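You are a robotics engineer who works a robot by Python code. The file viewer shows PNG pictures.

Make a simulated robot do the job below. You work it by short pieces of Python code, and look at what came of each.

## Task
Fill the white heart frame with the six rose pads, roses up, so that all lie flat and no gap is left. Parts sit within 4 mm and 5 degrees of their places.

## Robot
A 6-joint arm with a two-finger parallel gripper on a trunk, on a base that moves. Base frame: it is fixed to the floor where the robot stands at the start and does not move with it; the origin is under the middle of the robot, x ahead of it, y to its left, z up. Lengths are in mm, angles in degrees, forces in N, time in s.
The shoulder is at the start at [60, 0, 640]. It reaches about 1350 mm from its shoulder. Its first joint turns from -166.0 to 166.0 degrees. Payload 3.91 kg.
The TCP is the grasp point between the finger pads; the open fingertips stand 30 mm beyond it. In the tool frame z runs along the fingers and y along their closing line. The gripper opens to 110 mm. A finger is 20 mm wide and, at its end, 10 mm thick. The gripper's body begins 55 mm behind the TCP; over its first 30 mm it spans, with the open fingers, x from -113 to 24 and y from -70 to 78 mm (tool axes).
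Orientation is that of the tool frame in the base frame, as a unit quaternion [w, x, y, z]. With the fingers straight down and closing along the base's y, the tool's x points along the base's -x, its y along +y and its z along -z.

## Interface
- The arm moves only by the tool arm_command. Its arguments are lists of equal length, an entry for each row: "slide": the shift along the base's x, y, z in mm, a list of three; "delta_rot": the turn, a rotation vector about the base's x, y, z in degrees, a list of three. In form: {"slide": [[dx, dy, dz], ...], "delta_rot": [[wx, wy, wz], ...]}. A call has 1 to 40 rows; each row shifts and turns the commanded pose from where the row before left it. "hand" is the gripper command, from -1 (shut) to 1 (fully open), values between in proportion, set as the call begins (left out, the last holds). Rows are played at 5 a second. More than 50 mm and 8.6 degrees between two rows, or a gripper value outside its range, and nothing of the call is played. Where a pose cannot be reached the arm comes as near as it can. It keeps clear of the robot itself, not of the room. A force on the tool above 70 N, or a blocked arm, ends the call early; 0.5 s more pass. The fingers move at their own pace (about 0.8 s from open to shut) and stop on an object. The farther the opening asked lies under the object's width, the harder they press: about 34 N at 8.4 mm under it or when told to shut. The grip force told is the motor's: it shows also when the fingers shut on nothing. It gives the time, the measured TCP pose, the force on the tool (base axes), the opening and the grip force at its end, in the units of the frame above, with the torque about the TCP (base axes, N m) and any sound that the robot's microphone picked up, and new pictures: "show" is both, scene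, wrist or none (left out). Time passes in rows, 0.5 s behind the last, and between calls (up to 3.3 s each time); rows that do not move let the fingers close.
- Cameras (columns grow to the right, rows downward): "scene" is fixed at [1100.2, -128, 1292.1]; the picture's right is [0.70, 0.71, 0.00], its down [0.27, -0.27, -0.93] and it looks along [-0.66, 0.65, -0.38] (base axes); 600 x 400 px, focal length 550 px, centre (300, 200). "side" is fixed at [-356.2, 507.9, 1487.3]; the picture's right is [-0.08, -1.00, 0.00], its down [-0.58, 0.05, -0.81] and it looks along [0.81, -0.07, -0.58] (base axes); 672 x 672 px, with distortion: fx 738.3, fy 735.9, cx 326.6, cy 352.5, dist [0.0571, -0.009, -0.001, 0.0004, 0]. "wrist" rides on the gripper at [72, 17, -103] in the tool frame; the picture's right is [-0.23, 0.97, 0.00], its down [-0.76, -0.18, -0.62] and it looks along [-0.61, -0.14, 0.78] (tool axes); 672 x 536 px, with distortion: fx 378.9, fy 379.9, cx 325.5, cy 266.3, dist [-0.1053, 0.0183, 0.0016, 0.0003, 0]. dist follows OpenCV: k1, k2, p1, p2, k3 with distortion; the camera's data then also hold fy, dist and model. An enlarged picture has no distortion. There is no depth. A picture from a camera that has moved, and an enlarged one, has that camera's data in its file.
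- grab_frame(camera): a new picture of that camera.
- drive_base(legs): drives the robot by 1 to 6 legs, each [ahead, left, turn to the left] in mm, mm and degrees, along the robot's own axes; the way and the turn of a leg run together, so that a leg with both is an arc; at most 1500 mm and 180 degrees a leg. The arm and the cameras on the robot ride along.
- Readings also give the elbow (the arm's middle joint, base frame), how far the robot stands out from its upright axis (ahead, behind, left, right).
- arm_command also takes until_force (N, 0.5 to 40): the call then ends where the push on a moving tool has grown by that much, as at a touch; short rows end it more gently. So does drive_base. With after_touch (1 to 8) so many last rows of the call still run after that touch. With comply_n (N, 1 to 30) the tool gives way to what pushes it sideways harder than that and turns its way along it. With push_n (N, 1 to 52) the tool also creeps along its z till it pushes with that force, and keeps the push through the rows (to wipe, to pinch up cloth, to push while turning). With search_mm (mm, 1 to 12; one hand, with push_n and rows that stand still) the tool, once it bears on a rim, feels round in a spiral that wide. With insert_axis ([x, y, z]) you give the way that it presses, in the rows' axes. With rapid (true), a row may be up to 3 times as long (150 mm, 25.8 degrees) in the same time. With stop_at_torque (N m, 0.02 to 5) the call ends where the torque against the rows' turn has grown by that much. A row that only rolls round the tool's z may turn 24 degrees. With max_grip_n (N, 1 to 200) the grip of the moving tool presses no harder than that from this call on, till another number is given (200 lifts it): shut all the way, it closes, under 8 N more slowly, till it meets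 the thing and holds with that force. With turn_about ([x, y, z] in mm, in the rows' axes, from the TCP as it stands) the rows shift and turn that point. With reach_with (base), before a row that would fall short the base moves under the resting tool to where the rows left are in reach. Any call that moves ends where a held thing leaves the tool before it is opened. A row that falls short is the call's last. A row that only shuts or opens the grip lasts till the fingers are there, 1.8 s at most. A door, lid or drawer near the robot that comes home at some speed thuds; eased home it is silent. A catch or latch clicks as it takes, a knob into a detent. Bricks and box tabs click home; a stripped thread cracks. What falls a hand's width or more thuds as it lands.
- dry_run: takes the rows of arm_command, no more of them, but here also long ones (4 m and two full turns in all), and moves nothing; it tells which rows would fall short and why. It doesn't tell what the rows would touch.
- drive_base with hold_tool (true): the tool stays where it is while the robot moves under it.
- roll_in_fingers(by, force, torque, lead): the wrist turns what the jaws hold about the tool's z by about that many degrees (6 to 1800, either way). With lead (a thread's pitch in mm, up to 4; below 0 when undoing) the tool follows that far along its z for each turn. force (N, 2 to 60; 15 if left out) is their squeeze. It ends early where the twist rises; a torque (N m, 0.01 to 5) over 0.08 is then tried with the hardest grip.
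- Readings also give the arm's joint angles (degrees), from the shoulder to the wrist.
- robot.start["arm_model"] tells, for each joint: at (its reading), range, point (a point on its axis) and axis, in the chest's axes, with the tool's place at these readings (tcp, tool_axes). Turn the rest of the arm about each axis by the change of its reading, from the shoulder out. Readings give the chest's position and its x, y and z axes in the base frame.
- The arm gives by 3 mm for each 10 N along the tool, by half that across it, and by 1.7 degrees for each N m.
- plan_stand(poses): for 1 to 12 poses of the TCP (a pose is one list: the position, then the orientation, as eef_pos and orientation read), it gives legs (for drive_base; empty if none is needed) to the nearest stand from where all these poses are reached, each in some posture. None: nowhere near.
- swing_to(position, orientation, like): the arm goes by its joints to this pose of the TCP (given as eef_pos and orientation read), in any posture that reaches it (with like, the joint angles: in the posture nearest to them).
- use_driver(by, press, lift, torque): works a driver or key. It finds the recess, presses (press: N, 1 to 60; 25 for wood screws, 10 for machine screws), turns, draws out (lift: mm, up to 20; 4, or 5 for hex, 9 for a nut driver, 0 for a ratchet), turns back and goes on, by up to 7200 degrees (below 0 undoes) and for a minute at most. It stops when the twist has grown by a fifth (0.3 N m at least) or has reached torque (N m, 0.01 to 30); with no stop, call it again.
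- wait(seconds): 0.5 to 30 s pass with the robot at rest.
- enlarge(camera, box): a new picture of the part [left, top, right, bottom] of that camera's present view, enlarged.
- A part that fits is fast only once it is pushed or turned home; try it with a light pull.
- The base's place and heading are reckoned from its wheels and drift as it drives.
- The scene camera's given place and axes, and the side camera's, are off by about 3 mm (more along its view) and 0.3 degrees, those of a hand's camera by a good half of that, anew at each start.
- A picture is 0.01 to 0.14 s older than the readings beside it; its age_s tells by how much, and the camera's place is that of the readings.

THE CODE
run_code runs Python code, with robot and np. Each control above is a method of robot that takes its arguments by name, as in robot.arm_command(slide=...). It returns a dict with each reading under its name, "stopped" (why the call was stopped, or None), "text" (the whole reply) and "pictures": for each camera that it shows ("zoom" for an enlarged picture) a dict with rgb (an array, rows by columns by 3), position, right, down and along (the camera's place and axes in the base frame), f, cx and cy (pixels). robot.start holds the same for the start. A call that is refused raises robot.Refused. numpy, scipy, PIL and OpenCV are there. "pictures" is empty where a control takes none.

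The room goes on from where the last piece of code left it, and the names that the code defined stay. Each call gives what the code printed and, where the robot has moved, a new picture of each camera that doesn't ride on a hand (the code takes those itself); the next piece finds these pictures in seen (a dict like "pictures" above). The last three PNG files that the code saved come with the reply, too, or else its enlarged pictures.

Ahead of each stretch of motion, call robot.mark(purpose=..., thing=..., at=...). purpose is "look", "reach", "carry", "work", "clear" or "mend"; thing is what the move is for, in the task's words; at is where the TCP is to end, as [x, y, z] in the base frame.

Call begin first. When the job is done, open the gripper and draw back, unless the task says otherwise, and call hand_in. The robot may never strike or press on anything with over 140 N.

Request:
begin()

```text
The code runs in /workdir/runs/start0.
time_s: 0.0
eef_pos: [632.9, 49.0, 1147.8]
orientation: [0.0, 0.0, 1.0, -0.001]
force: [0.0, -0.9, 0.8]
wrist_torque: [-0.02, 0.0, 0.0]
finger_gap: 109.9
grasp_force: 0.1
joint angles: [-3.2, -1.9, 0.0, 83.9, 0.7, 97.5, 3.2]
elbow: [87.4, 1.5, 1236.6]
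robot x, y, heading: [1.0, -2.0, 0.1]
stands out: [749.0, 304.0, 307.0, 304.0]
chest position: [65.7, 9.2, 643.7]
chest axes: [[1.0, -0.0005, -0.0087], [0.0004, 0.9999, -0.0134], [0.0087, 0.0134, 0.9999]]
at 0 s; pictures: scene, side
```

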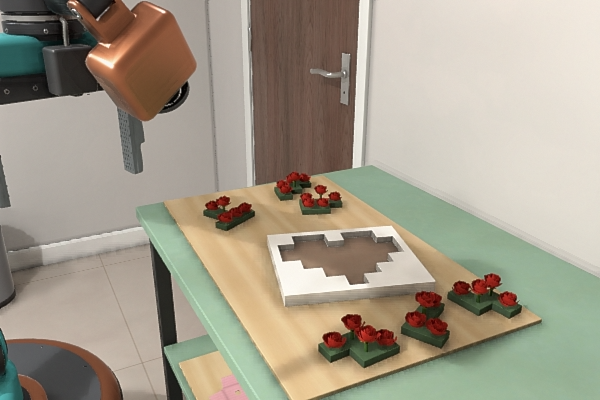

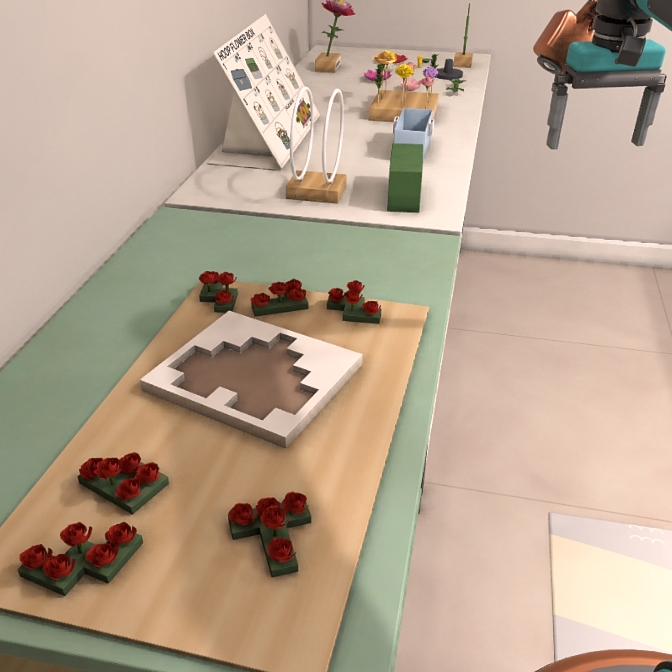

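```python
import pprint
st=robot.start
for k,v in st.items():
    if k not in('pictures',): print(k, v)
for k,p in st['pictures'].items():
    print(k,{a:(b if a!='rgb' else b.shape) for a,b in p.items()})
from PIL import Image
def sv(p,n): Image.fromarray(p['rgb']).save(n)
r=robot.enlarge(camera='side',box=[120,260,400,460]); print(r['text']); z1=r['pictures']['zoom']; print({a:(b if a!='rgb' else b.shape) for a,b in z1.items()})
r=robot.enlarge(camera='side',box=[0,430,340,610]); z2=r['pictures']['zoom']
r=robot.enlarge(camera='scene',box=[250,210,550,380]); z3=r['pictures']['zoom']
```

```text
stopped None
text time_s: 0.0
eef_pos: [632.9, 49.0, 1147.8]
orientation: [0.0, 0.0, 1.0, -0.001]
force: [0.0, -0.9, 0.8]
wrist_torque: [-0.02, 0.0, 0.0]
finger_gap: 109.9
grasp_force: 0.1
joint angles: [-3.2, -1.9, 0.0, 83.9, 0.7, 97.5, 3.2]
elbow: [87.4, 1.5, 1236.6]
robot x, y, heading: [1.0, -2.0, 0.1]
stands out: [749.0, 304.0, 307.0, 304.0]
chest position: [65.7, 9.2, 643.7]
chest axes: [[1.0, -0.0005, -0.0087], [0.0004, 0.9999, -0.0134], [0.0087, 0.0134, 0.9999]]
time_s 0.0
eef_pos [632.9, 49.0, 1147.8]
orientation [0.0, 0.0, 1.0, -0.001]
force [0.0, -0.9, 0.8]
wrist_torque [-0.02, 0.0, 0.0]
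finger_gap 109.9
grasp_force 0.1
joint angles [-3.2, -1.9, 0.0, 83.9, 0.7, 97.5, 3.2]
elbow [87.4, 1.5, 1236.6]
robot x, y, heading [1.0, -2.0, 0.1]
stands out [749.0, 304.0, 307.0, 304.0]
chest position [65.7, 9.2, 643.7]
chest axes [[1.0, -0.0005, -0.0087], [0.0004, 0.9999, -0.0134], [0.0087, 0.0134, 0.9999]]
arm_model {'at': [-3.17, -1.9, 0.0, 83.86, 0.67, 97.47, 3.25], 'range': [[-164.0, 164.0], [-84.0, 118.0], [0.0, 0.0], [2.0, 147.0], [-164.0, 164.0], [-115.0, 115.0], [-172.0, 172.0]], 'point': [[-4.2, -6.5, -153.0], [-5.5, -8.5, -3.0], [-13.0, -11.2, 174.7], [15.8, -15.0, 591.2], [181.8, -6.7, 663.1], [549.2, 13.0, 718.6], [550.5, 14.8, 648.6]], 'axis': [[0.0087, 0.0134, -0.9999], [-0.0554, 0.9984, 0.0129], [0.0, 0.0, 0.0], [-0.0554, 0.9984, 0.0129], [0.9874, 0.0529, 0.1492], [-0.0572, 0.9981, 0.0244], [0.0179, 0.0254, -0.9995]], 'slides': [False, False, False, False, False, False, False], 'tcp': [552.9, 18.2, 513.7], 'tool_axes': [[-0.9998, -0.0001, -0.0179], [-0.0005, 0.9997, 0.0254], [0.0179, 0.0254, -0.9995]]}
scene {'position': array([1100.2, -128. , 1292.1]), 'right': array([0.7043, 0.7099, 0.    ]), 'down': array([ 0.2682, -0.2661, -0.9259]), 'along': array([-0.6573,  0.6521, -0.3779]), 'f': 549.5, 'cx': 300.0, 'cy': 200.0, 'age_s': 0.051, 'rgb': (400, 600, 3)}
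wrist {'position': array([ 559.1,   64.4, 1252. ]), 'right': array([ 0.2262,  0.9741, -0.0012]), 'down': array([ 0.7622, -0.1763,  0.6229]), 'along': array([ 0.6066, -0.1417, -0.7823]), 'f': 378.9, 'cx': 325.5, 'cy': 266.3, 'fy': 379.9, 'dist': array([-0.1053,  0.0183,  0.0016,  0.0003,  0.    ]), 'model': 'radial', 'age_s': 0.03, 'rgb': (536, 672, 3)}
side {'position': array([-356.2,  507.9, 1487.3]), 'right': array([-0.0829, -0.9966,  0.    ]), 'down': array([-0.5791,  0.0482, -0.8138]), 'along': array([ 0.811 , -0.0675, -0.5811]), 'f': 738.3, 'cx': 326.6, 'cy': 352.5, 'fy': 735.9, 'dist': array([ 0.0571, -0.009 , -0.001 ,  0.0004,  0.    ]), 'model': 'radial', 'age_s': 0.055, 'rgb': (672, 672, 3)}
2.41 times; it has an f, cx and cy of its own
{'position': array([-356.2,  507.9, 1487.3]), 'right': array([-0.0829, -0.9966,  0.    ]), 'down': array([-0.5791,  0.0482, -0.8138]), 'along': array([ 0.811 , -0.0675, -0.5811]), 'f': 1777.3, 'cx': 495.3, 'cy': 317.7, 'age_s': 0.055, 'rgb': (672, 672, 3)}
at 0 s; pictures: 002_zoom.png, 003_zoom.png, 004_zoom.png
```

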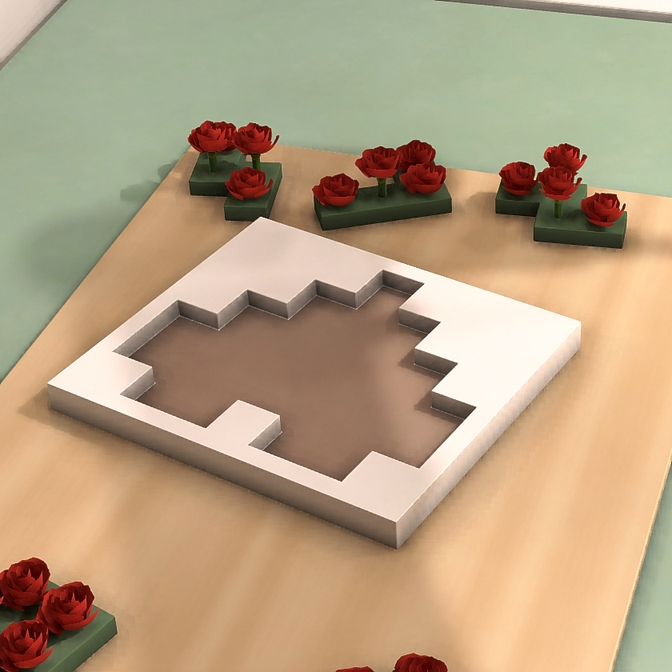

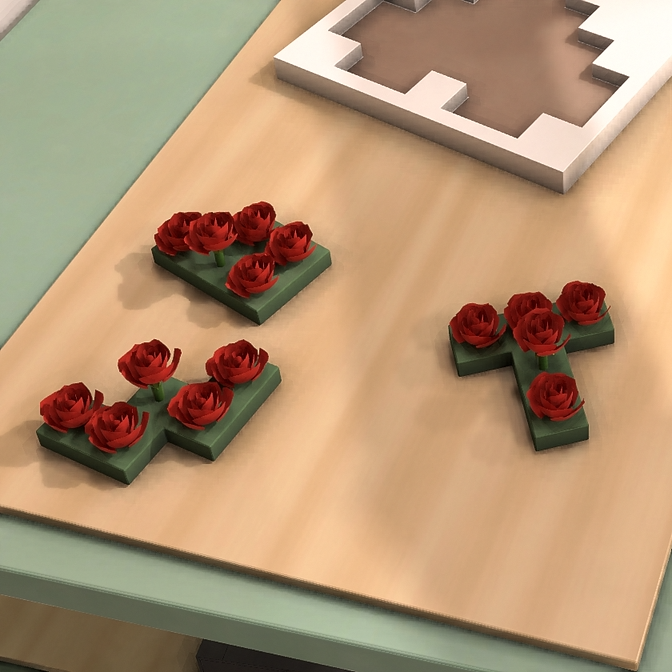

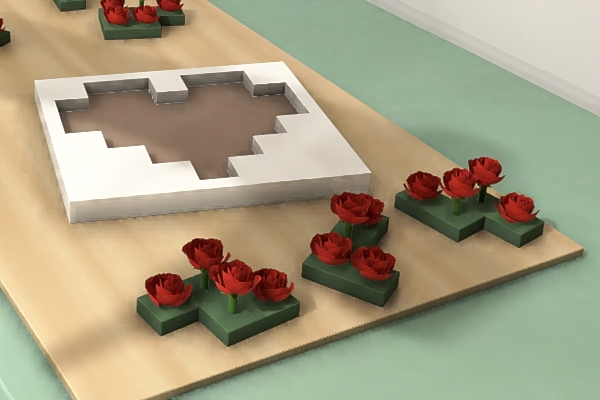

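```python
Z={}
def zoom(name,cam,box):
    r=robot.enlarge(camera=cam,box=box); Z[name]=r['pictures']['zoom']; sv(Z[name],name+'.png'); print(name,r['text'],Z[name]['rgb'].shape); return Z[name]
zoom('s_a','side',[180,245,300,335])
zoom('s_b','side',[275,245,395,345])
zoom('s_fr','side',[130,290,375,460])
```

```text
s_a 5.61 times; it has an f, cx and cy of its own (672, 672, 3)
s_b 5.60 times; it has an f, cx and cy of its own (672, 672, 3)
s_fr 2.75 times; it has an f, cx and cy of its own (672, 672, 3)
at 0 s; pictures: s_a.png, s_b.png, s_fr.png
```

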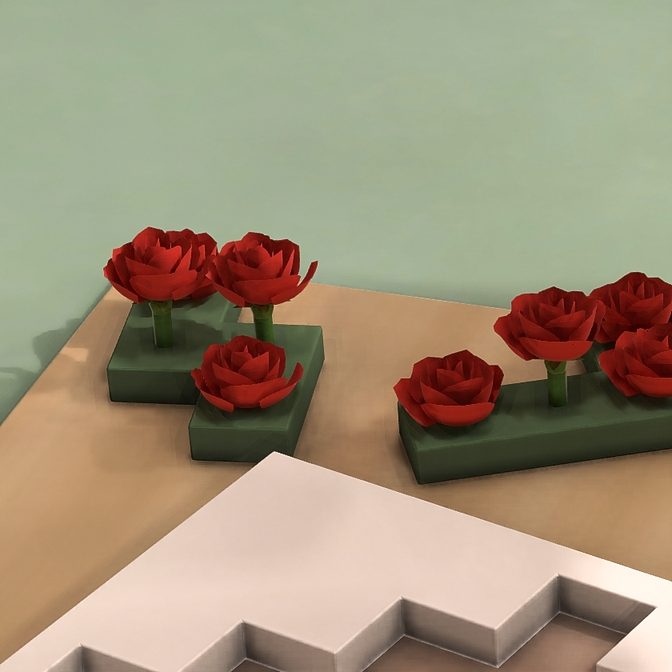

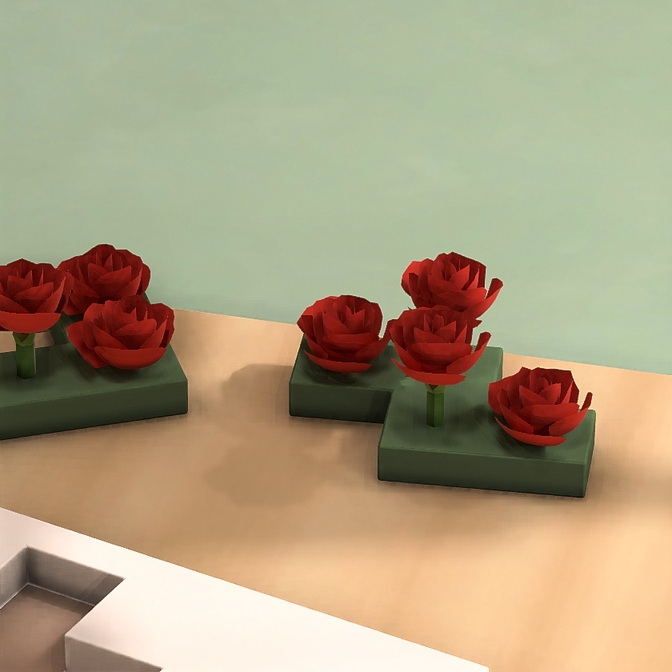

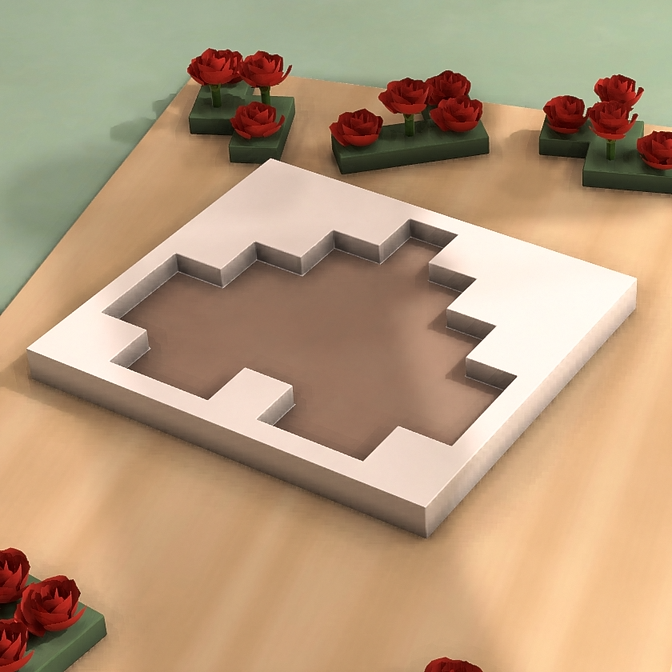

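```python
zoom('s_P','side',[65,425,180,530])
zoom('s_Z','side',[10,490,150,610])
zoom('s_T','side',[210,475,330,590])
```

```text
s_P 5.90 times; it has an f, cx and cy of its own (672, 672, 3)
s_Z 4.87 times; it has an f, cx and cy of its own (672, 672, 3)
s_T 5.61 times; it has an f, cx and cy of its own (672, 672, 3)
at 0 s; pictures: s_P.png, s_Z.png, s_T.png
```

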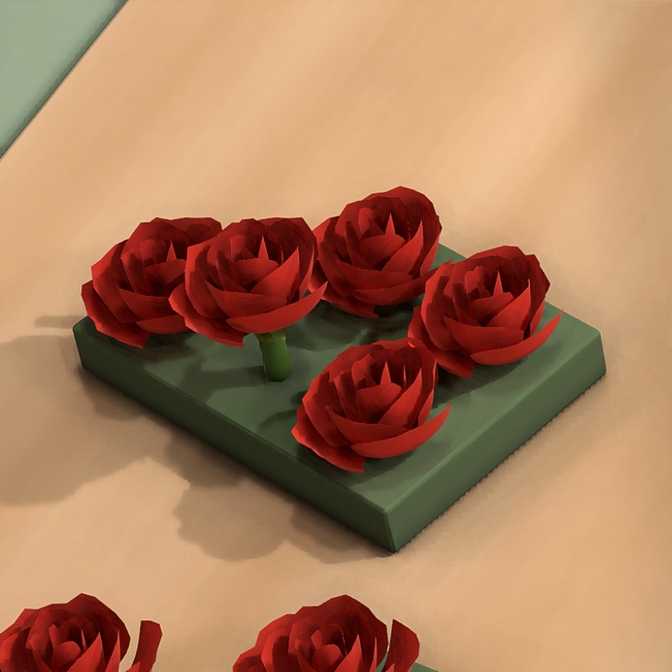

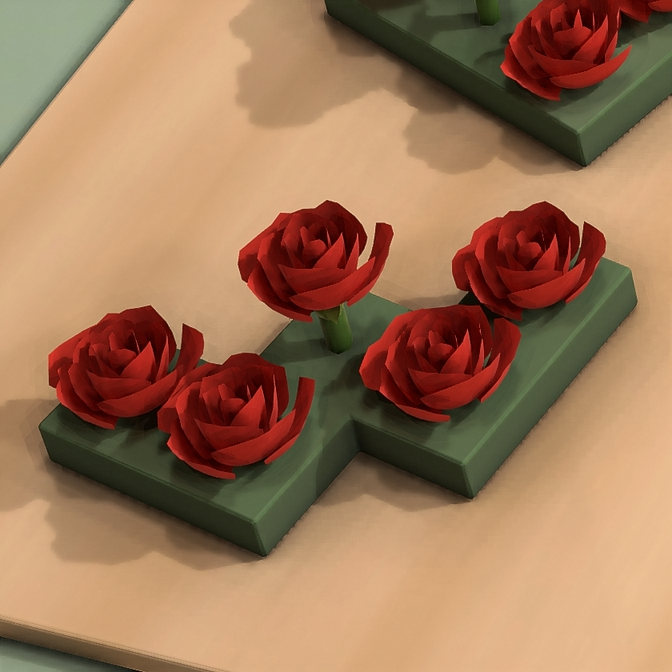

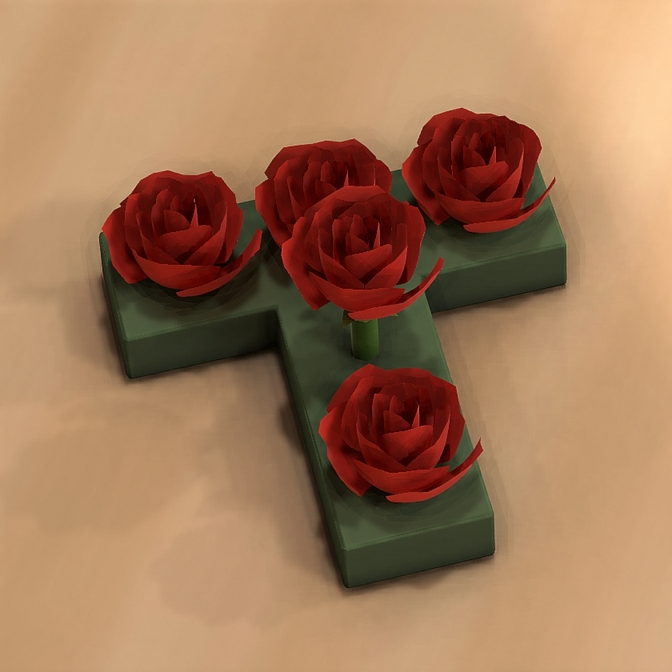

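```python
zoom('c_far','scene',[190,155,350,245])
zoom('c_fr','scene',[255,205,450,320])
zoom('c_near','scene',[305,265,535,380])
```

```text
c_far 3.75 times; it has an f, cx and cy of its own (400, 600, 3)
c_fr 3.08 times; it has an f, cx and cy of its own (400, 600, 3)
c_near 2.61 times; it has an f, cx and cy of its own (400, 600, 3)
at 0 s; pictures: c_far.png, c_fr.png, c_near.png
```

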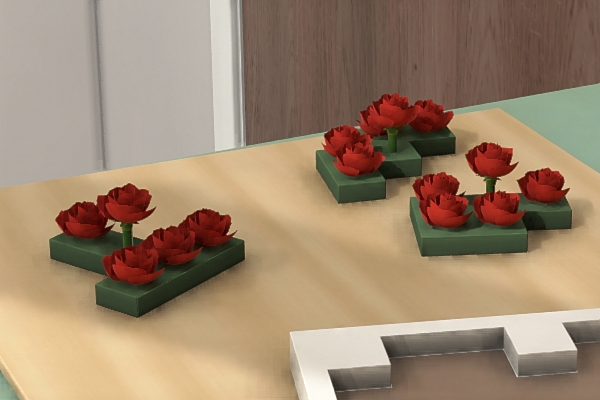

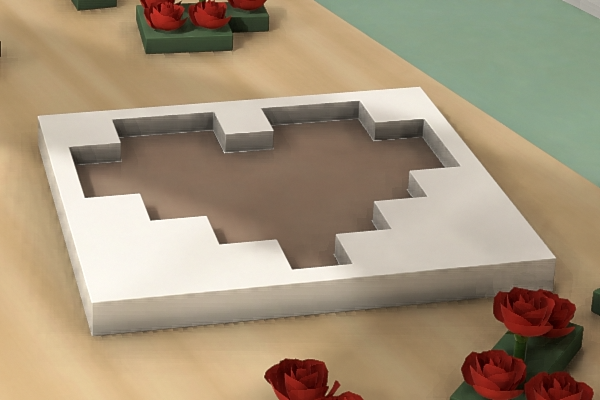

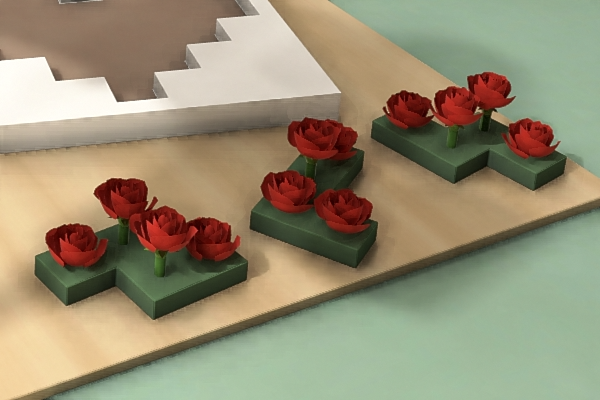

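```python
import cv2
def ray(p,uv):
    u,v=uv
    if 'dist' in p and p['dist'] is not None:
        K=np.array([[p['f'],0,p['cx']],[0,p.get('fy',p['f']),p['cy']],[0,0,1]])
        x,y=cv2.undistortPointsIter(np.array([[[u,v]]],float),K,np.array(p['dist'],float),None,None,(3,50,1e-10))[0,0]
    else:
        x=(u-p['cx'])/p['f']; y=(v-p['cy'])/p.get('fy',p['f'])
    d=np.array(p['along'])+x*np.array(p['right'])+y*np.array(p['down'])
    return np.array(p['position'],float),d/np.linalg.norm(d)
def proj(p,X):
    X=np.atleast_2d(X)-p['position']
    z=X@p['along']; x=X@p['right']/z; y=X@p['down']/z
    if 'dist' in p and p['dist'] is not None:
        k1,k2,p1,p2,k3=p['dist']; r2=x*x+y*y; s=1+k1*r2+k2*r2*r2+k3*r2**3
        x,y=x*s+2*p1*x*y+p2*(r2+2*x*x), y*s+p1*(r2+2*y*y)+2*p2*x*y
    return np.c_[p['f']*x+p['cx'],p.get('fy',p['f'])*y+p['cy']]
def onz(p,uv,z):
    o,d=ray(p,uv); return o+d*(z-o[2])/d[2]
def tri(*obs):
    A=np.zeros((3,3));b=np.zeros(3);R=[]
    for p,uv in obs:
        o,d=ray(p,uv); M=np.eye(3)-np.outer(d,d); A+=M;b+=M@o;R.append((o,M))
    X=np.linalg.solve(A,b); return X,[round(float(np.linalg.norm(M@(X-o))),1) for o,M in R]
np.set_printoptions(precision=1,suppress=True)
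prs=[((27,349),(419,87)),((427,507),(38,116)),((637,278),(92,303)),((271,158),(555,258))]
C=[]
for a,b in prs:
    X,e=tri((Z['s_fr'],a),(Z['c_fr'],b)); print(X,e); C.append(X)
C=np.array(C)
for i in range(4): d=C[(i+1)%4]-C[i]; print(np.linalg.norm(d),np.degrees(np.arctan2(d[1],d[0])))
print(tri((Z['s_fr'],(427,538)),(Z['c_fr'],(43,146))), tri((Z['s_fr'],(636,302)),(Z['c_fr'],(93,335))))
w=robot.grab_frame(camera='wrist'); sv(w['pictures']['wrist'],'w0.png')
```

```text
[518.1 707.7 827.6] [0.4, 0.4]
[376.2 501.1 827.9] [0.2, 0.2]
[557.2 377.1 826.8] [0.2, 0.2]
[699.2 583.3 827.1] [0.1, 0.1]
250.5513275914325 -124.47397071779045
219.3657922712413 -34.428492087622615
250.38814109164989 55.448688466432394
219.7015027741343 145.52884303885492
(array([378. , 502.3, 806.7]), [0.9, 0.9]) (array([558.7, 376.6, 808.9]), [0.2, 0.2])
at 0 s; pictures: w0.png
```

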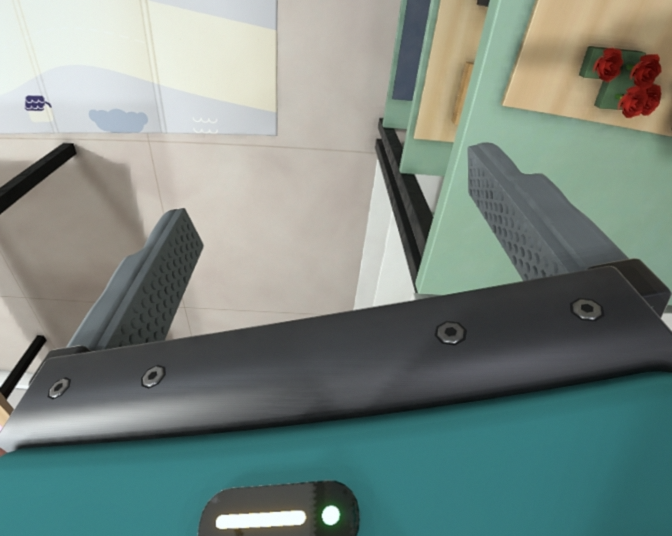

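```python
zt=827.4
ctr=C.mean(0); th=np.radians(55.5); U=np.array([np.cos(th),np.sin(th),0]); V=np.array([-np.sin(th),np.cos(th),0])
print(ctr)
def fl(X): return np.array([(X-ctr)@U,(X-ctr)@V,X[2]])
for uv in [(410,219),(458,235),(428,262),(476,279),(446,309),(496,326),(465,358),(517,376),(450,445),(397,426),(364,461),(258,420),(293,386),(245,368),(207,399),(110,361),(146,330),(102,315),(176,254),(221,269),(255,241),(302,258),(333,230),(380,246)]:
    print(uv,fl(onz(Z['s_fr'],uv,zt)))
print('floor', tri((Z['s_fr'],(295,405)),(Z['c_fr'],(225,152))), tri((Z['s_fr'],(150,349)),(Z['c_fr'],(375,139))))
# pad heights
print('T', tri((Z['s_T'],(566,243)),(Z['c_far'],(137,296))), tri((Z['s_T'],(566,286)),(Z['c_far'],(137,317))))
print('P', tri((Z['s_P'],(601,333)),(Z['c_far'],(421,236))), tri((Z['s_P'],(606,371)),(Z['c_far'],(422,256))))
print('S', tri((Z['s_b'],(586,463)),(Z['c_near'],(68,287))), tri((Z['s_b'],(585,497)),(Z['c_near'],(68,305))))
```

```text
[537.7 542.3 827.4]
(410, 219) [ 16.  -95.7 827.4]
(458, 235) [-16.8 -95.5 827.4]
(428, 262) [-16.2 -64.2 827.4]
(476, 279) [-48.2 -63.6 827.4]
(446, 309) [-48.6 -31.4 827.4]
(496, 326) [-80.1 -31.7 827.4]
(465, 358) [-80.3   0.6 827.4]
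(517, 376) [-111.8    0.2  827.4]
(450, 445) [-110.7   64.7  827.4]
(397, 426) [-79.6  65.4 827.4]
(364, 461) [-80.1  96.2 827.4]
(258, 420) [-15.7  96.4 827.4]
(293, 386) [-15.1  65.  827.4]
(245, 368) [ 15.6  65.2 827.4]
(207, 399) [ 17.1  95.7 827.4]
(110, 361) [ 80.9  95.6 827.4]
(146, 330) [ 81.6  64.8 827.4]
(102, 315) [110.9  66.  827.4]
(176, 254) [112.    0.  827.4]
(221, 269) [ 80.9  -0.8 827.4]
(255, 241) [ 80.8 -32.7 827.4]
(302, 258) [ 47.7 -32.2 827.4]
(333, 230) [ 48.4 -64.1 827.4]
(380, 246) [ 16.  -64.  827.4]
floor (array([475.5, 566.7, 815. ]), [0.3, 0.3]) (array([530.1, 645.8, 815.2]), [0.5, 0.5])
T (array([258. , 483. , 811.4]), [8.6, 8.6]) (array([257.2, 483. , 798.5]), [8.4, 8.4])
P (array([322.6, 650.6, 820.5]), [0.1, 0.1]) (array([323.4, 650.9, 808.1]), [0.4, 0.4])
S (array([690.5, 333.6, 807.7]), [4.0, 4.0]) (array([690.3, 333.7, 795.7]), [4.3, 4.3])
at 0 s; pictures: none, as the robot has not moved
```

```python
zp=820.3
def show(n,pts,z=zp):
    P=np.array([onz(Z[n],uv,z) for uv in pts]); 
    for i,(uv,X) in enumerate(zip(pts,P)):
        d=P[(i+1)%len(P)]-X
        print(n,uv,X,'-> %.1f @ %.1f'%(np.linalg.norm(d),np.degrees(np.arctan2(d[1],d[0]))))
    print()
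show('s_T',[(99,235),(124,339),(277,309),(343,549),(494,516),(427,277),(566,243),(535,160)])
show('s_P',[(73,326),(388,513),(601,333),(440,243)])
show('s_Z',[(39,427),(256,522),(353,418),(467,462),(632,268)])
show('s_a',[(107,369),(200,371)])
show('s_a',[(189,429),(291,428),(323,326),(225,324)])
show('s_a',[(397,402),(417,449)])
show('s_b',[(289,385),(391,390),(378,449),(586,463),(596,411),(503,347)])
show('s_fr',[(331,147),(339,157),(488,139),(484,120)])
show('c_near',[(35,256),(68,287),(115,268),(155,301),(248,262)])
show('c_near',[(251,210),(357,249),(378,222)])
show('c_near',[(372,121),(456,166),(489,149),(534,173),(566,157)])
```

```text
s_T (99, 235) [254.2 574.8 820.3] -> 29.4 @ -168.5
s_T (124, 339) [225.3 569.  820.3] -> 32.0 @ -80.3
s_T (277, 309) [230.7 537.4 820.3] -> 63.2 @ -168.8
s_T (343, 549) [168.7 525.1 820.3] -> 30.4 @ -79.6
s_T (494, 516) [174.2 495.2 820.3] -> 63.5 @ 9.8
s_T (427, 277) [236.8 506.  820.3] -> 30.5 @ -76.8
s_T (566, 243) [243.8 476.4 820.3] -> 24.6 @ 12.0
s_T (535, 160) [267.8 481.5 820.3] -> 94.4 @ 98.3

s_P (73, 326) [334.4 763.3 820.3] -> 94.9 @ -128.8
s_P (388, 513) [274.9 689.4 820.3] -> 61.6 @ -38.8
s_P (601, 333) [322.9 650.7 820.3] -> 48.4 @ 50.8
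s_P (440, 243) [353.5 688.3 820.3] -> 77.5 @ 104.3

s_Z (39, 427) [195.3 800.1 820.3] -> 62.1 @ -119.1
s_Z (256, 522) [165.1 745.8 820.3] -> 31.4 @ -31.1
s_Z (353, 418) [192.  729.6 820.3] -> 31.3 @ -117.5
s_Z (467, 462) [177.5 701.8 820.3] -> 61.4 @ -29.6
s_Z (632, 268) [230.9 671.5 820.3] -> 133.4 @ 105.5

s_a (107, 369) [762.4 637.2 820.3] -> 29.0 @ -97.1
s_a (200, 371) [758.8 608.4 820.3] -> 29.0 @ 82.9

s_a (189, 429) [724.9 610.4 820.3] -> 30.9 @ -93.7
s_a (291, 428) [722.9 579.6 820.3] -> 60.8 @ -8.3
s_a (323, 326) [783.1 570.8 820.3] -> 31.1 @ 83.0
s_a (225, 324) [786.9 601.7 820.3] -> 62.6 @ 171.9

s_a (397, 402) [735.3 547.5 820.3] -> 28.2 @ -167.7
s_a (417, 449) [707.8 541.5 820.3] -> 28.2 @ 12.3

s_b (289, 385) [718.1 418.5 820.3] -> 31.3 @ -100.1
s_b (391, 390) [712.6 387.7 820.3] -> 33.7 @ 167.5
s_b (378, 449) [679.8 395.  820.3] -> 62.2 @ -101.9
s_b (586, 463) [667.  334.1 820.3] -> 29.4 @ -14.0
s_b (596, 411) [695.5 327.  820.3] -> 45.8 @ 30.7
s_b (503, 347) [734.9 350.4 820.3] -> 70.1 @ 103.9

s_fr (331, 147) [720.  547.5 820.3] -> 13.0 @ -157.8
s_fr (339, 157) [707.9 542.6 820.3] -> 93.5 @ -81.8
s_fr (488, 139) [721.3 450.  820.3] -> 23.0 @ 2.7
s_fr (484, 120) [744.2 451.1 820.3] -> 99.4 @ 104.1

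c_near (35, 256) [671.8 332.9 820.3] -> 30.3 @ -12.6
c_near (68, 287) [701.4 326.3 820.3] -> 29.8 @ 76.7
c_near (115, 268) [708.3 355.3 820.3] -> 32.2 @ -10.6
c_near (155, 301) [739.9 349.4 820.3] -> 61.3 @ 76.3
c_near (248, 262) [754.4 408.9 820.3] -> 112.2 @ -137.4

c_near (251, 210) [728.1 448.3 820.3] -> 61.7 @ 10.4
c_near (357, 249) [788.8 459.4 820.3] -> 29.7 @ 99.5
c_near (378, 222) [783.9 488.7 820.3] -> 68.8 @ -144.1

c_near (372, 121) [725.9 578.1 820.3] -> 61.6 @ -8.0
c_near (456, 166) [786.9 569.5 820.3] -> 31.0 @ 80.9
c_near (489, 149) [791.8 600.  820.3] -> 31.0 @ -9.4
c_near (534, 173) [822.4 595.  820.3] -> 29.9 @ 79.1
c_near (566, 157) [828.  624.3 820.3] -> 112.1 @ -155.6
at 0 s; pictures: none, as the robot has not moved
```

```python
PADS={
'T':dict(cells=[(0,1),(0,0),(0,-1),(-1,0),(-2,0)],tall=[(-1,0)],pose=[249.2,525.1,10.5]),
'P':dict(cells=[(0,0),(0,1),(0,2),(1,0),(1,1)],tall=[(0,1)],pose=[296.7,691.8,-38.8]),
'W':dict(cells=[(0,0),(0,1),(1,0),(1,-1),(2,-1)],tall=[(1,0)],pose=[186.2,751.7,-29.5]),
'S':dict(cells=[(0,0),(1,0),(1,1),(2,1)],tall=[(1,0),(1,1)],pose=[741.5,592,-8.5]),
'L':dict(cells=[(0,0),(0,1),(0,2),(1,0)],tall=[(0,1)],pose=[737,467,9.5]),
'Z':dict(cells=[(0,0),(0,1),(1,1),(1,2)],tall=[(0,1),(1,1)],pose=[687.5,345.5,-12.5]),
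}
# heart cells (i along U, j along V), centre of cell = (32 i, 32 j -80)
HEART=[(0,0)]+[(i,1) for i in(-1,0,1)]+[(i,2) for i in range(-2,3)]+[(i,j) for j in(3,4) for i in range(-3,4)]+[(i,5) for i in(-2,-1,1,2)]
def rot(c,k):
    x,y=c
    for _ in range(k%4): x,y=-y,x
    return x,y
HS=set(HEART)
PL={}
for n,p in PADS.items():
    L=[];seen_=set()
    for k in range(4):
        rc=[rot(c,k) for c in p['cells']]
        for h in HEART:
            s=frozenset((h[0]+a,h[1]+b) for a,b in rc)
            if s<=HS and s not in seen_: seen_.add(s); L.append((k,h,s))
    PL[n]=L
SOL=[]
def solve(rem,free,cur):
    if not rem: SOL.append(dict(cur)); return
    c=min(free)
    for n in rem:
        for k,h,s in PL[n]:
            if c in s and s<=free:
                cur[n]=(k,h,s); solve([m for m in rem if m!=n],free-s,cur); del cur[n]
solve(list(PADS),frozenset(HEART),{})
print(len(SOL))
for s in SOL:
    g={}
    for n,(k,h,cs) in s.items():
        tl=[(h[0]+rot(t,k)[0],h[1]+rot(t,k)[1]) for t in PADS[n]['tall']]
        for c in cs: g[c]=n if c in tl else n.lower()
    for j in range(5,-1,-1): print(' '.join(g.get((i,j),'.') for i in range(-3,4)))
    print({n:(k,h,round((55.5+90*k-PADS[n]['pose'][2]+180)%360-180)) for n,(k,h,cs) in s.items()})
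```

```text
1
. w w . t s .
w W t T t S S
w l L l t z s
. l p p Z Z .
. . p P z . .
. . . p . . .
{'W': (3, (-2, 5), -5), 'L': (3, (-2, 3), -44), 'P': (2, (0, 2), -86), 'T': (0, (1, 4), 45), 'Z': (0, (1, 1), 68), 'S': (1, (3, 3), 154)}
at 0 s; pictures: none, as the robot has not moved
```

```python
SOLN=SOL[0]
def R2(a): a=np.radians(a); return np.array([[np.cos(a),-np.sin(a)],[np.sin(a),np.cos(a)]])
def outline(cells,c=0.75,pitch=32.):
    S=set(cells); E={}
    for (i,j) in S:
        if (i,j-1) not in S: E[(i,j)]=(i+1,j)
        if (i+1,j) not in S: E[(i+1,j)]=(i+1,j+1)
        if (i,j+1) not in S: E[(i+1,j+1)]=(i,j+1)
        if (i-1,j) not in S: E[(i,j+1)]=(i,j)
    s=min(E); P=[s]
    while E[P[-1]]!=s: P.append(E[P[-1]])
    P=np.array(P,float); out=[]
    for k in range(len(P)):
        a=P[k]-P[k-1]; b=P[(k+1)%len(P)]-P[k]
        if abs(a[0]*b[1]-a[1]*b[0])>.5:
            n=np.array([-a[1],a[0]])+np.array([-b[1],b[0]])
            out.append((P[k]-.5)*pitch+c*n)
    return np.array(out)
def place(P,pose,z): Q=P@R2(pose[2]).T+np.array(pose[:2]); return np.c_[Q,np.full(len(Q),z)]
def drawpoly(img,p,X,col,s=1,closed=True):
    pts=[]
    n=len(X)
    for i in range(n if closed else n-1):
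        pts+=list(np.linspace(X[i],X[(i+1)%n],8))
    uv=(proj(p,np.array(pts))+.5)*s-.5
    cv2.polylines(img,[np.round(uv*16).astype(np.int32)],False,col,1,cv2.LINE_AA,4)
zoom('c_T','scene',[180,180,280,247])
zoom('c_Z','scene',[310,300,410,367])
zoom('c_S','scene',[435,260,535,327])
zoom('c_L','scene',[375,285,475,352])
zoom('c_PW','scene',[260,160,360,227])
ims=[]
for n,k in(('c_T','T'),('c_Z','Z')):
    p=Z[n]; s=2; img=cv2.resize(p['rgb'],None,fx=s,fy=s,interpolation=cv2.INTER_CUBIC)
    pd=PADS[k]
    drawpoly(img,p,place(outline(pd['cells']),pd['pose'],820.3),(0,255,255),s)
    for t in pd['tall']+[pd['cells'][0]]:
        c=place(np.array([t])*32.,pd['pose'],820.3)[0]
        for h in range(0,60,10):
            uv=proj(p,c+[0,0,h])[0]*s; cv2.circle(img,tuple(np.round(uv).astype(int)),3,(255,255,0),-1)
    Image.fromarray(img).save('ov_'+n+'.png')
```

```text
c_T 5.97 times; it has an f, cx and cy of its own (400, 600, 3)
c_Z 5.97 times; it has an f, cx and cy of its own (400, 600, 3)
c_S 5.97 times; it has an f, cx and cy of its own (400, 600, 3)
c_L 5.97 times; it has an f, cx and cy of its own (400, 600, 3)
c_PW 5.97 times; it has an f, cx and cy of its own (400, 600, 3)
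at 0 s; pictures: c_PW.png, ov_c_T.png, ov_c_Z.png
```

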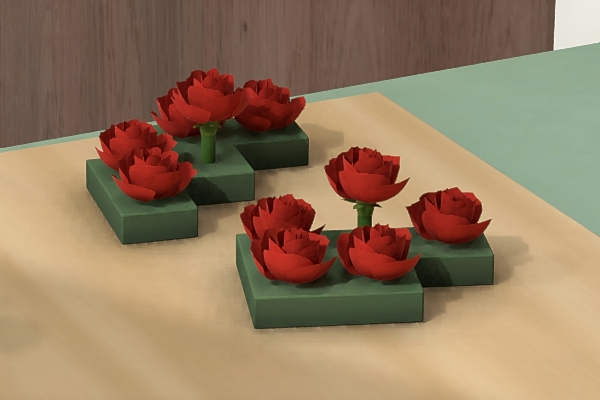

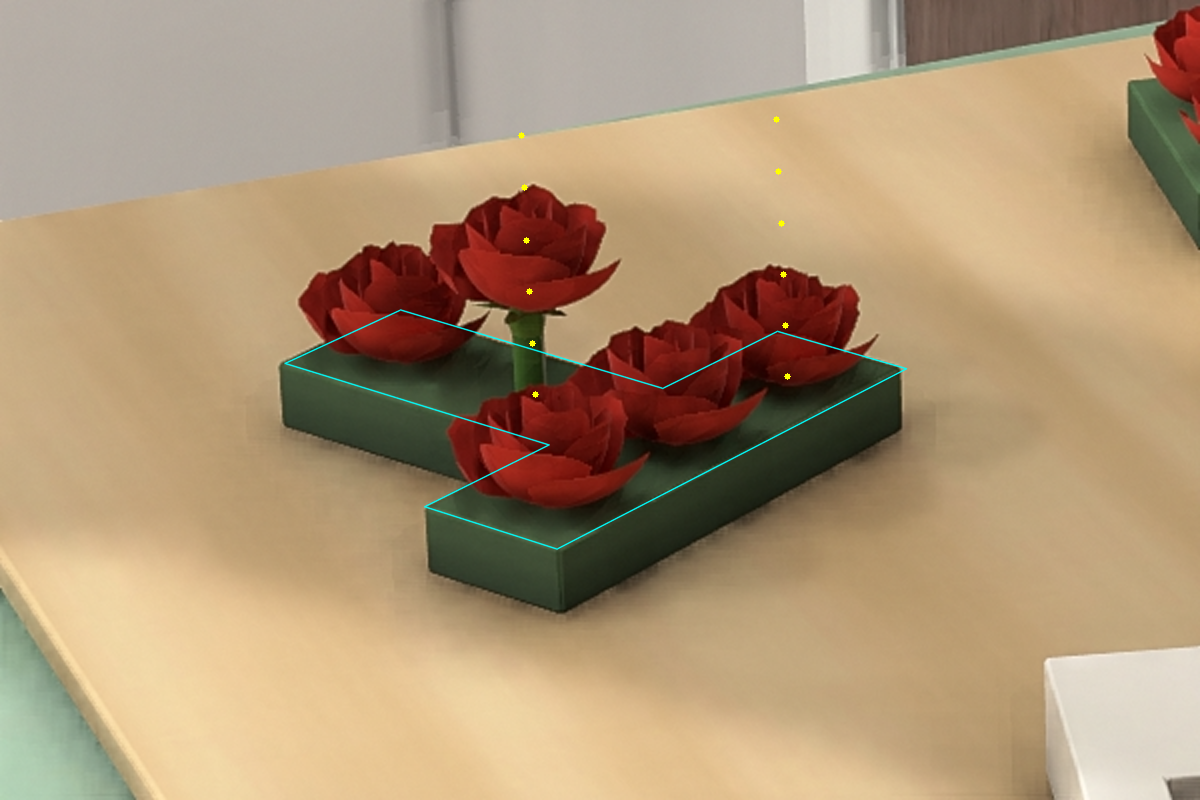

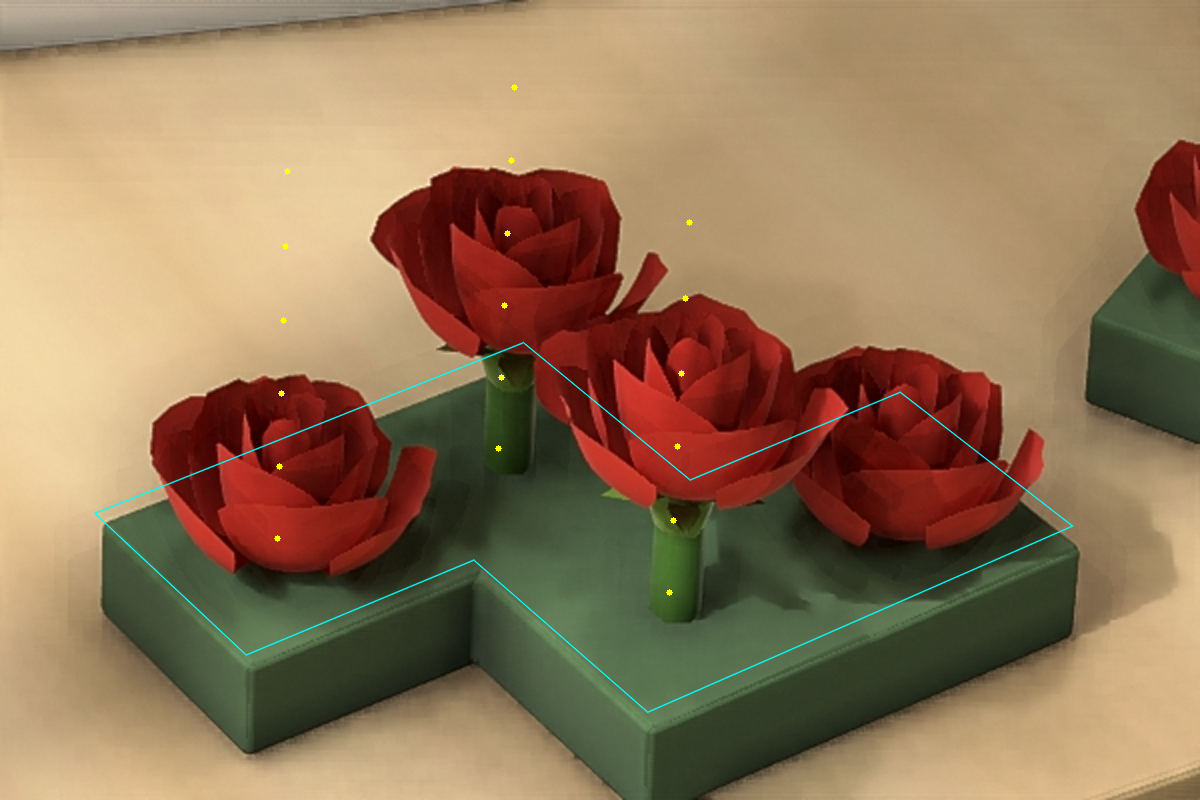

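```python
from scipy.optimize import least_squares
from scipy.spatial.transform import Rotation as Rot
from scipy import ndimage as ndi
def inpoly(P,Q):
    x,y=Q[:,0],Q[:,1]; ins=np.zeros(len(Q),bool)
    for i in range(len(P)):
        a,b=P[i],P[(i+1)%len(P)]
        if a[1]!=b[1]:
            ins^=((a[1]>y)!=(b[1]>y))&(x<(b[0]-a[0])*(y-a[1])/(b[1]-a[1])+a[0])
    return ins
def prep(p,sig=1.0):
    if '_lab' not in p:
        im=p['rgb'].astype(np.float32)
        p['_lab']=cv2.GaussianBlur(im,(0,0),sig)
        r,g,b=[p['_lab'][...,i] for i in range(3)]
        p['_red']=cv2.dilate(((r>1.9*g+4)&(r>25)).astype(np.uint8),np.ones((7,7),np.uint8))
    return p['_lab']
def samp(img,uv):
    return cv2.remap(img,uv[...,0].astype(np.float32),uv[...,1].astype(np.float32),cv2.INTER_LINEAR,borderMode=cv2.BORDER_REPLICATE)
def find_edges(p,X,Tn,rng,mask=None,ming=2.5):
    """X 3d pts, Tn 3d tangents -> measured uv, normal, ok"""
    img=prep(p); uv=proj(p,X); t=proj(p,X+0.3*Tn)-uv; t/=np.linalg.norm(t,axis=1)[:,None]; n=np.c_[-t[:,1],t[:,0]]
    s=np.arange(-rng-1,rng+1.01,.5)
    G=uv[:,None,:]+s[None,:,None]*n[:,None,:]
    pr=sum(samp(img,G+k*t[:,None,:]) for k in(-2,-1,0,1,2))/5
    g=np.linalg.norm(pr[:,2:]-pr[:,:-2],axis=2); ss=s[1:-1]
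    k=np.argmax(g*(1-.3*(ss/rng)**2),1); ok=(k>0)&(k<len(ss)-1); k=np.clip(k,1,len(ss)-2); I=np.arange(len(X))
    a,b,c=g[I,k-1],g[I,k],g[I,k+1]; den=a-2*b+c; off=np.clip(np.where(den<-1e-6,.5*(a-c)/np.minimum(den,-1e-6),0),-1,1)
    m=uv+(ss[k]+.5*off)[:,None]*n
    H,W=img.shape[:2]
    ok&=(b>ming)&(m[:,0]>4)&(m[:,0]<W-5)&(m[:,1]>4)&(m[:,1]<H-5)
    ok&=samp(p['_red'],m[:,None,:])[:,0]==0; ok&=samp(p['_red'],uv[:,None,:])[:,0]==0
    if mask is not None: ok&=samp(mask,m[:,None,:])[:,0]==0
    return m,n,ok
def poly_samples(P,step=1.5,margin=2.5):
    pts=[];tn=[];out=[];idx=[]
    for i in range(len(P)):
        a,b=P[i],P[(i+1)%len(P)]; L=np.linalg.norm(b-a); t=(b-a)/L
        for s in np.arange(margin,L-margin+1e-6,step): pts.append(a+s*t); tn.append(t); out.append([t[1],-t[0]]); idx.append(i)
    return np.array(pts),np.array(tn),np.array(out),np.array(idx)
HP=outline(HEART,0.)+[0,-80]
def frame_pts(par,S):
    x,y,a,z,g=par[:5]
    return place(S[0]+g*S[2],[x,y,a],z)
def fit_frame(pics,par,free=(0,1,2),rngs=(6,3,2),masks=None,verbose=True):
    par=np.array(par,float); S=poly_samples(HP); free=list(free)
    for rng in rngs:
        obs=[]
        for i,p in enumerate(pics):
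            X=frame_pts(par,S); Tn=np.c_[S[1]@R2(par[2]).T,np.zeros(len(X))]
            m,n,ok=find_edges(p,X,Tn,rng,None if masks is None else masks[i],ming=5); obs.append((p,m,n,ok))
        def res(v):
            q=par.copy(); q[free]=v; X=frame_pts(q,S)
            return np.concatenate([((proj(p,X)-m)*n).sum(1)[ok] for p,m,n,ok in obs])
        r=least_squares(res,par[free],loss='cauchy',f_scale=.5); par[free]=r.x
    if verbose: print('frame',np.round(par,2).tolist(),'n',len(r.fun),'medres %.2f'%np.median(np.abs(r.fun)))
    return par,obs
FP,_=fit_frame([Z['s_fr'],Z['c_fr']],[537.7,542.3,55.5,827.4,0],free=(0,1,2,3,4))
fit_frame([Z['s_fr']],FP,free=(0,1,2,4));fit_frame([Z['c_fr']],FP,free=(0,1,2,4));
def pad_edges(name,c,h=12.):
    """local 3d points (z=0 top), tangents, kind"""
    P=outline(PADS[name]['cells'],c); pts,tn,out,idx=poly_samples(P)
    n=len(pts); z=np.zeros((n,1))
    X=[np.c_[pts,z],np.c_[pts,z-h]]; T=[np.c_[tn,z]]*2; O=[np.c_[out,z]]*2; K=[np.zeros(n),np.ones(n)]
    for i in range(len(P)):
        a=P[i]-P[i-1]; b=P[(i+1)%len(P)]-P[i]; a/=np.linalg.norm(a); b/=np.linalg.norm(b)
        o=np.array([a[1]+b[1],-a[0]-b[0],0]); zz=np.arange(-h+2,-1.9,1.)
        X.append(np.c_[np.tile(P[i],(len(zz),1)),zz]); T.append(np.tile([0,0,1.],(len(zz),1))); O.append(np.tile(o,(len(zz),1))); K.append(np.full(len(zz),2))
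    return np.vstack(X),np.vstack(T),np.vstack(O),np.concatenate(K),P
def padRT(par):
    x,y,a,z,rx,ry=par[:6]
    return Rot.from_rotvec([rx,ry,0],degrees=True).as_matrix()@Rot.from_euler('z',a,degrees=True).as_matrix(),np.array([x,y,z])
def visible(name,X,O,K,P,cam_l,h=12.):
    Xo=X+0.05*O+np.where(K==0,.05,np.where(K==1,0.02,0))[:,None]*[0,0,1]
    d=cam_l-Xo; d/=np.linalg.norm(d,axis=1)[:,None]; vis=np.ones(len(X),bool)
    for s in np.r_[.2,.5,np.arange(1,70,1.)]:
        Q=Xo+s*d; vis&=~((Q[:,2]<0)&inpoly(P,Q[:,:2]))
        for t in PADS[name]['tall']: vis&=~((np.linalg.norm(Q[:,:2]-32*np.array(t),axis=1)<6)&(Q[:,2]>0)&(Q[:,2]<22))
    return vis
def fit_pad(name,pics,par,free=(0,1,2),rngs=(12,6,3),masks=None,kinds=(0,1,2),verbose=True):
    par=np.array(par,float); free=list(free)   # x,y,a,ztop,rx,ry,c,h
    X0,T0,O0,K,P=pad_edges(name,0.75)
    def pts(q):
        R,t=padRT(q); X=X0+(0.75-q[6])*O0; X[K==1,2]=-q[7]; return X@R.T+t
    for rng in rngs:
        obs=[];R,t=padRT(par)
        for i,p in enumerate(pics):
            vis=visible(name,X0,O0,K,P,(p['position']-t)@R)
            m,n,ok=find_edges(p,pts(par),T0@R.T,rng,None if masks is None else masks[i]); obs.append((p,m,n,ok&vis&np.isin(K,kinds)))
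        def res(v):
            q=par.copy(); q[free]=v; X=pts(q)
            return np.concatenate([((proj(p,X)-m)*n).sum(1)[ok] for p,m,n,ok in obs])
        r=least_squares(res,par[free],loss='cauchy',f_scale=1.); par[free]=r.x
    if verbose: print(name,np.round(par,2).tolist(),'n',len(r.fun),'medres %.2f'%np.median(np.abs(r.fun)))
    return par,obs
VIEW={'T':('s_T','c_T'),'P':('s_P','c_PW'),'W':('s_Z','c_PW'),'S':('s_a','c_S'),'L':('s_fr','c_L'),'Z':('s_b','c_Z')}
for n,vs in VIEW.items():
    par=list(PADS[n]['pose'])+[820.2,0,0,.75,12]
    par,_=fit_pad(n,[Z[v] for v in vs],par,free=(0,1,2,3),rngs=(16,10,6))
    par,_=fit_pad(n,[Z[v] for v in vs],par,free=(0,1,2,3,6,7),rngs=(5,3))
    PADS[n]['fit']=par
```

```text
frame [537.58, 542.69, 55.33, 827.68, 0.43] n 1080 medres 0.29
frame [537.64, 542.83, 55.29, 827.68, 0.38] n 540 medres 0.15
frame [537.54, 542.49, 55.44, 827.68, 0.47] n 540 medres 0.24
T [248.9, 525.56, 11.32, 820.12, 0.0, 0.0, 0.75, 12.0] n 577 medres 1.30
T [248.44, 525.32, 11.17, 820.49, 0.0, 0.0, 0.95, 12.97] n 570 medres 0.51
P [296.45, 692.16, -38.65, 819.76, 0.0, 0.0, 0.75, 12.0] n 478 medres 1.01
P [295.41, 691.66, -38.92, 820.96, 0.0, 0.0, 0.98, 13.55] n 450 medres 0.76
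W [185.21, 751.76, -29.7, 820.26, 0.0, 0.0, 0.75, 12.0] n 560 medres 0.67
W [184.68, 751.66, -29.66, 819.75, 0.0, 0.0, 1.39, 11.9] n 526 medres 0.31
S [741.83, 593.87, -8.93, 818.5, 0.0, 0.0, 0.75, 12.0] n 473 medres 0.35
S [741.8, 593.86, -8.93, 818.51, 0.0, 0.0, 0.67, 11.91] n 479 medres 0.30
L [739.12, 467.31, 10.8, 818.46, 0.0, 0.0, 0.75, 12.0] n 409 medres 0.24
L [739.11, 467.29, 10.79, 818.45, 0.0, 0.0, 0.72, 11.96] n 406 medres 0.22
Z [688.12, 345.25, -13.61, 818.24, 0.0, 0.0, 0.75, 12.0] n 483 medres 0.67
Z [688.07, 345.18, -13.57, 818.26, 0.0, 0.0, 0.6, 11.86] n 466 medres 0.42
at 0 s; pictures: none, as the robot has not moved
```

```python
R0=Rot.from_quat([0,1,0,0])
def qrot(q): return Rot.from_quat([q[1],q[2],q[3],q[0]])
def toolR(psi): return Rot.from_euler('z',psi,degrees=True)*R0
def wq(R): x,y,z,w=R.as_quat(); return [float(w),float(x),float(y),float(z)]
def yaw_of(R): M=(R*R0.inv()).as_matrix(); return np.degrees(np.arctan2(M[1,0],M[0,0]))
cur=dict(pos=np.array(st['eef_pos']),R=qrot(st['orientation']))
LOG=[]
def upd(r,pr=True):
    cur['pos']=np.array(r['eef_pos'],float); cur['R']=qrot(r['orientation']); cur['r']=r; LOG.append({k:v for k,v in r.items() if k!='pictures'})
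    if pr:
        zax=cur['R'].as_matrix()[:,2]
        print('t',r['time_s'],'pos',r['eef_pos'],'yaw %.2f'%yaw_of(cur['R']),'lean',np.round(np.degrees(zax[:2]),2).tolist(),'F',r['force'],'tq',r['wrist_torque'],'gap',r['finger_gap'],'grip',r['grasp_force'],'stopped',r['stopped'])
        extra=[l for l in r['text'].split('\n') if l.split(':')[0] not in('time_s','eef_pos','orientation','force','wrist_torque','finger_gap','grasp_force','elbow','robot x, y, heading','stands out','chest position','chest axes')]
        print('   ',extra)
def smooth_path(W,rad):
    W=[np.array(w,float) for w in W]; P=[W[0]]
    for i in range(1,len(W)-1):
        a,b,c=W[i-1],W[i],W[i+1]; la,lc=np.linalg.norm(a-b),np.linalg.norm(c-b)
        r=rad[i-1] if hasattr(rad,'__len__') else (rad,rad)
        p0=b+(a-b)/la*min(r[0],la*(1 if i==1 else .5)); p2=b+(c-b)/lc*min(r[1],lc*(1 if i==len(W)-2 else .5))
        P+=[(1-t)**2*p0+2*t*(1-t)*b+t*t*p2 for t in np.linspace(0,1,30)]
    P.append(W[-1]); P=np.array(P); s=np.r_[0,np.cumsum(np.linalg.norm(np.diff(P,axis=0),axis=1))]
    return P,s
def plan(W,Rend,rad=60,vmax=42,wmax=7.5,turn=(0,1),nmin=2,ramp=3):
    """rows from the present pose through W; the turn runs over the share 'turn' of the way"""
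    P,s=smooth_path([cur['pos']]+list(W),rad); L=max(s[-1],1e-6)
    rv=(Rend*cur['R'].inv()).as_rotvec(degrees=True); A=np.linalg.norm(rv)
    for n in range(nmin,41):
        k=np.arange(n)+.5; v=np.minimum(1,np.minimum(k,n-k)/ramp); v=np.sin(v*np.pi/2)**1.3
        u=np.r_[0,np.cumsum(v)]/v.sum()
        X=np.array([np.interp(u*L,s,P[:,i]) for i in range(3)]).T
        w=np.clip((u-turn[0])/(turn[1]-turn[0]),0,1)
        dX=np.diff(X,axis=0); dw=np.diff(w)
        if np.linalg.norm(dX,axis=1).max()<=vmax and dw.max()*A<=wmax: break
    return dict(slide=np.round(dX,3).tolist(),delta_rot=np.round(dw[:,None]*rv,4).tolist())
def hand_for(gap): return gap/55.-1
def target_pose(n,FP):
    k,h,_=SOLN[n]; xy=np.array(FP[:2])+R2(FP[2])@np.array([32.*h[0],32.*h[1]-80]); return np.array([xy[0],xy[1],FP[2]+90*k])
def handle(n): return 32*np.mean(PADS[n]['tall'],0)
def handle_xy(n,pose): return np.array(pose[:2])+R2(pose[2])@handle(n)
def wrap(a): return (a+180)%360-180
for n in 'ZSTPLW':
    f=PADS[n]['fit']; tp=target_pose(n,FP); d=wrap(tp[2]-f[2]); psi=FP[2]-d
    a=np.r_[handle_xy(n,f),871]; b=np.r_[handle_xy(n,tp),878]
    print(n,a,round(psi,1),b,round(d,1))
    r=robot.dry_run(slide=[(a-cur['pos']).tolist(),(b-a).tolist()],delta_rot=[[0,0,psi],[0,0,d]]); print('  ',r['text'])
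zoom('w0z','wrist',[560,25,672,135])
```

```text
Z [711.1 372.5 871. ] -13.6 [578.  573.1 878. ] 68.9
   every row is in reach
S [775.9 604.7 871. ] -98.9 [543.6 635.8 878. ] 154.3
   every row is in reach
T [217.  519.1 871. ] 11.2 [498.1 570.  878. ] 44.2
   every row is in reach
P [315.5 716.6 871. ] 141.1 [577.1 515.4 878. ] -85.8
   every row is in reach
L [733.1 498.7 871. ] 100.8 [506.2 525.5 878. ] -45.5
   every row is in reach
W [212.5 735.8 871. ] 60.3 [461.7 517.4 878. ] -5.0
   every row is in reach
w0z 3.92 times; it has an f, cx and cy of its own (538, 672, 3)
at 0 s; pictures: scene, side, w0z.png
```

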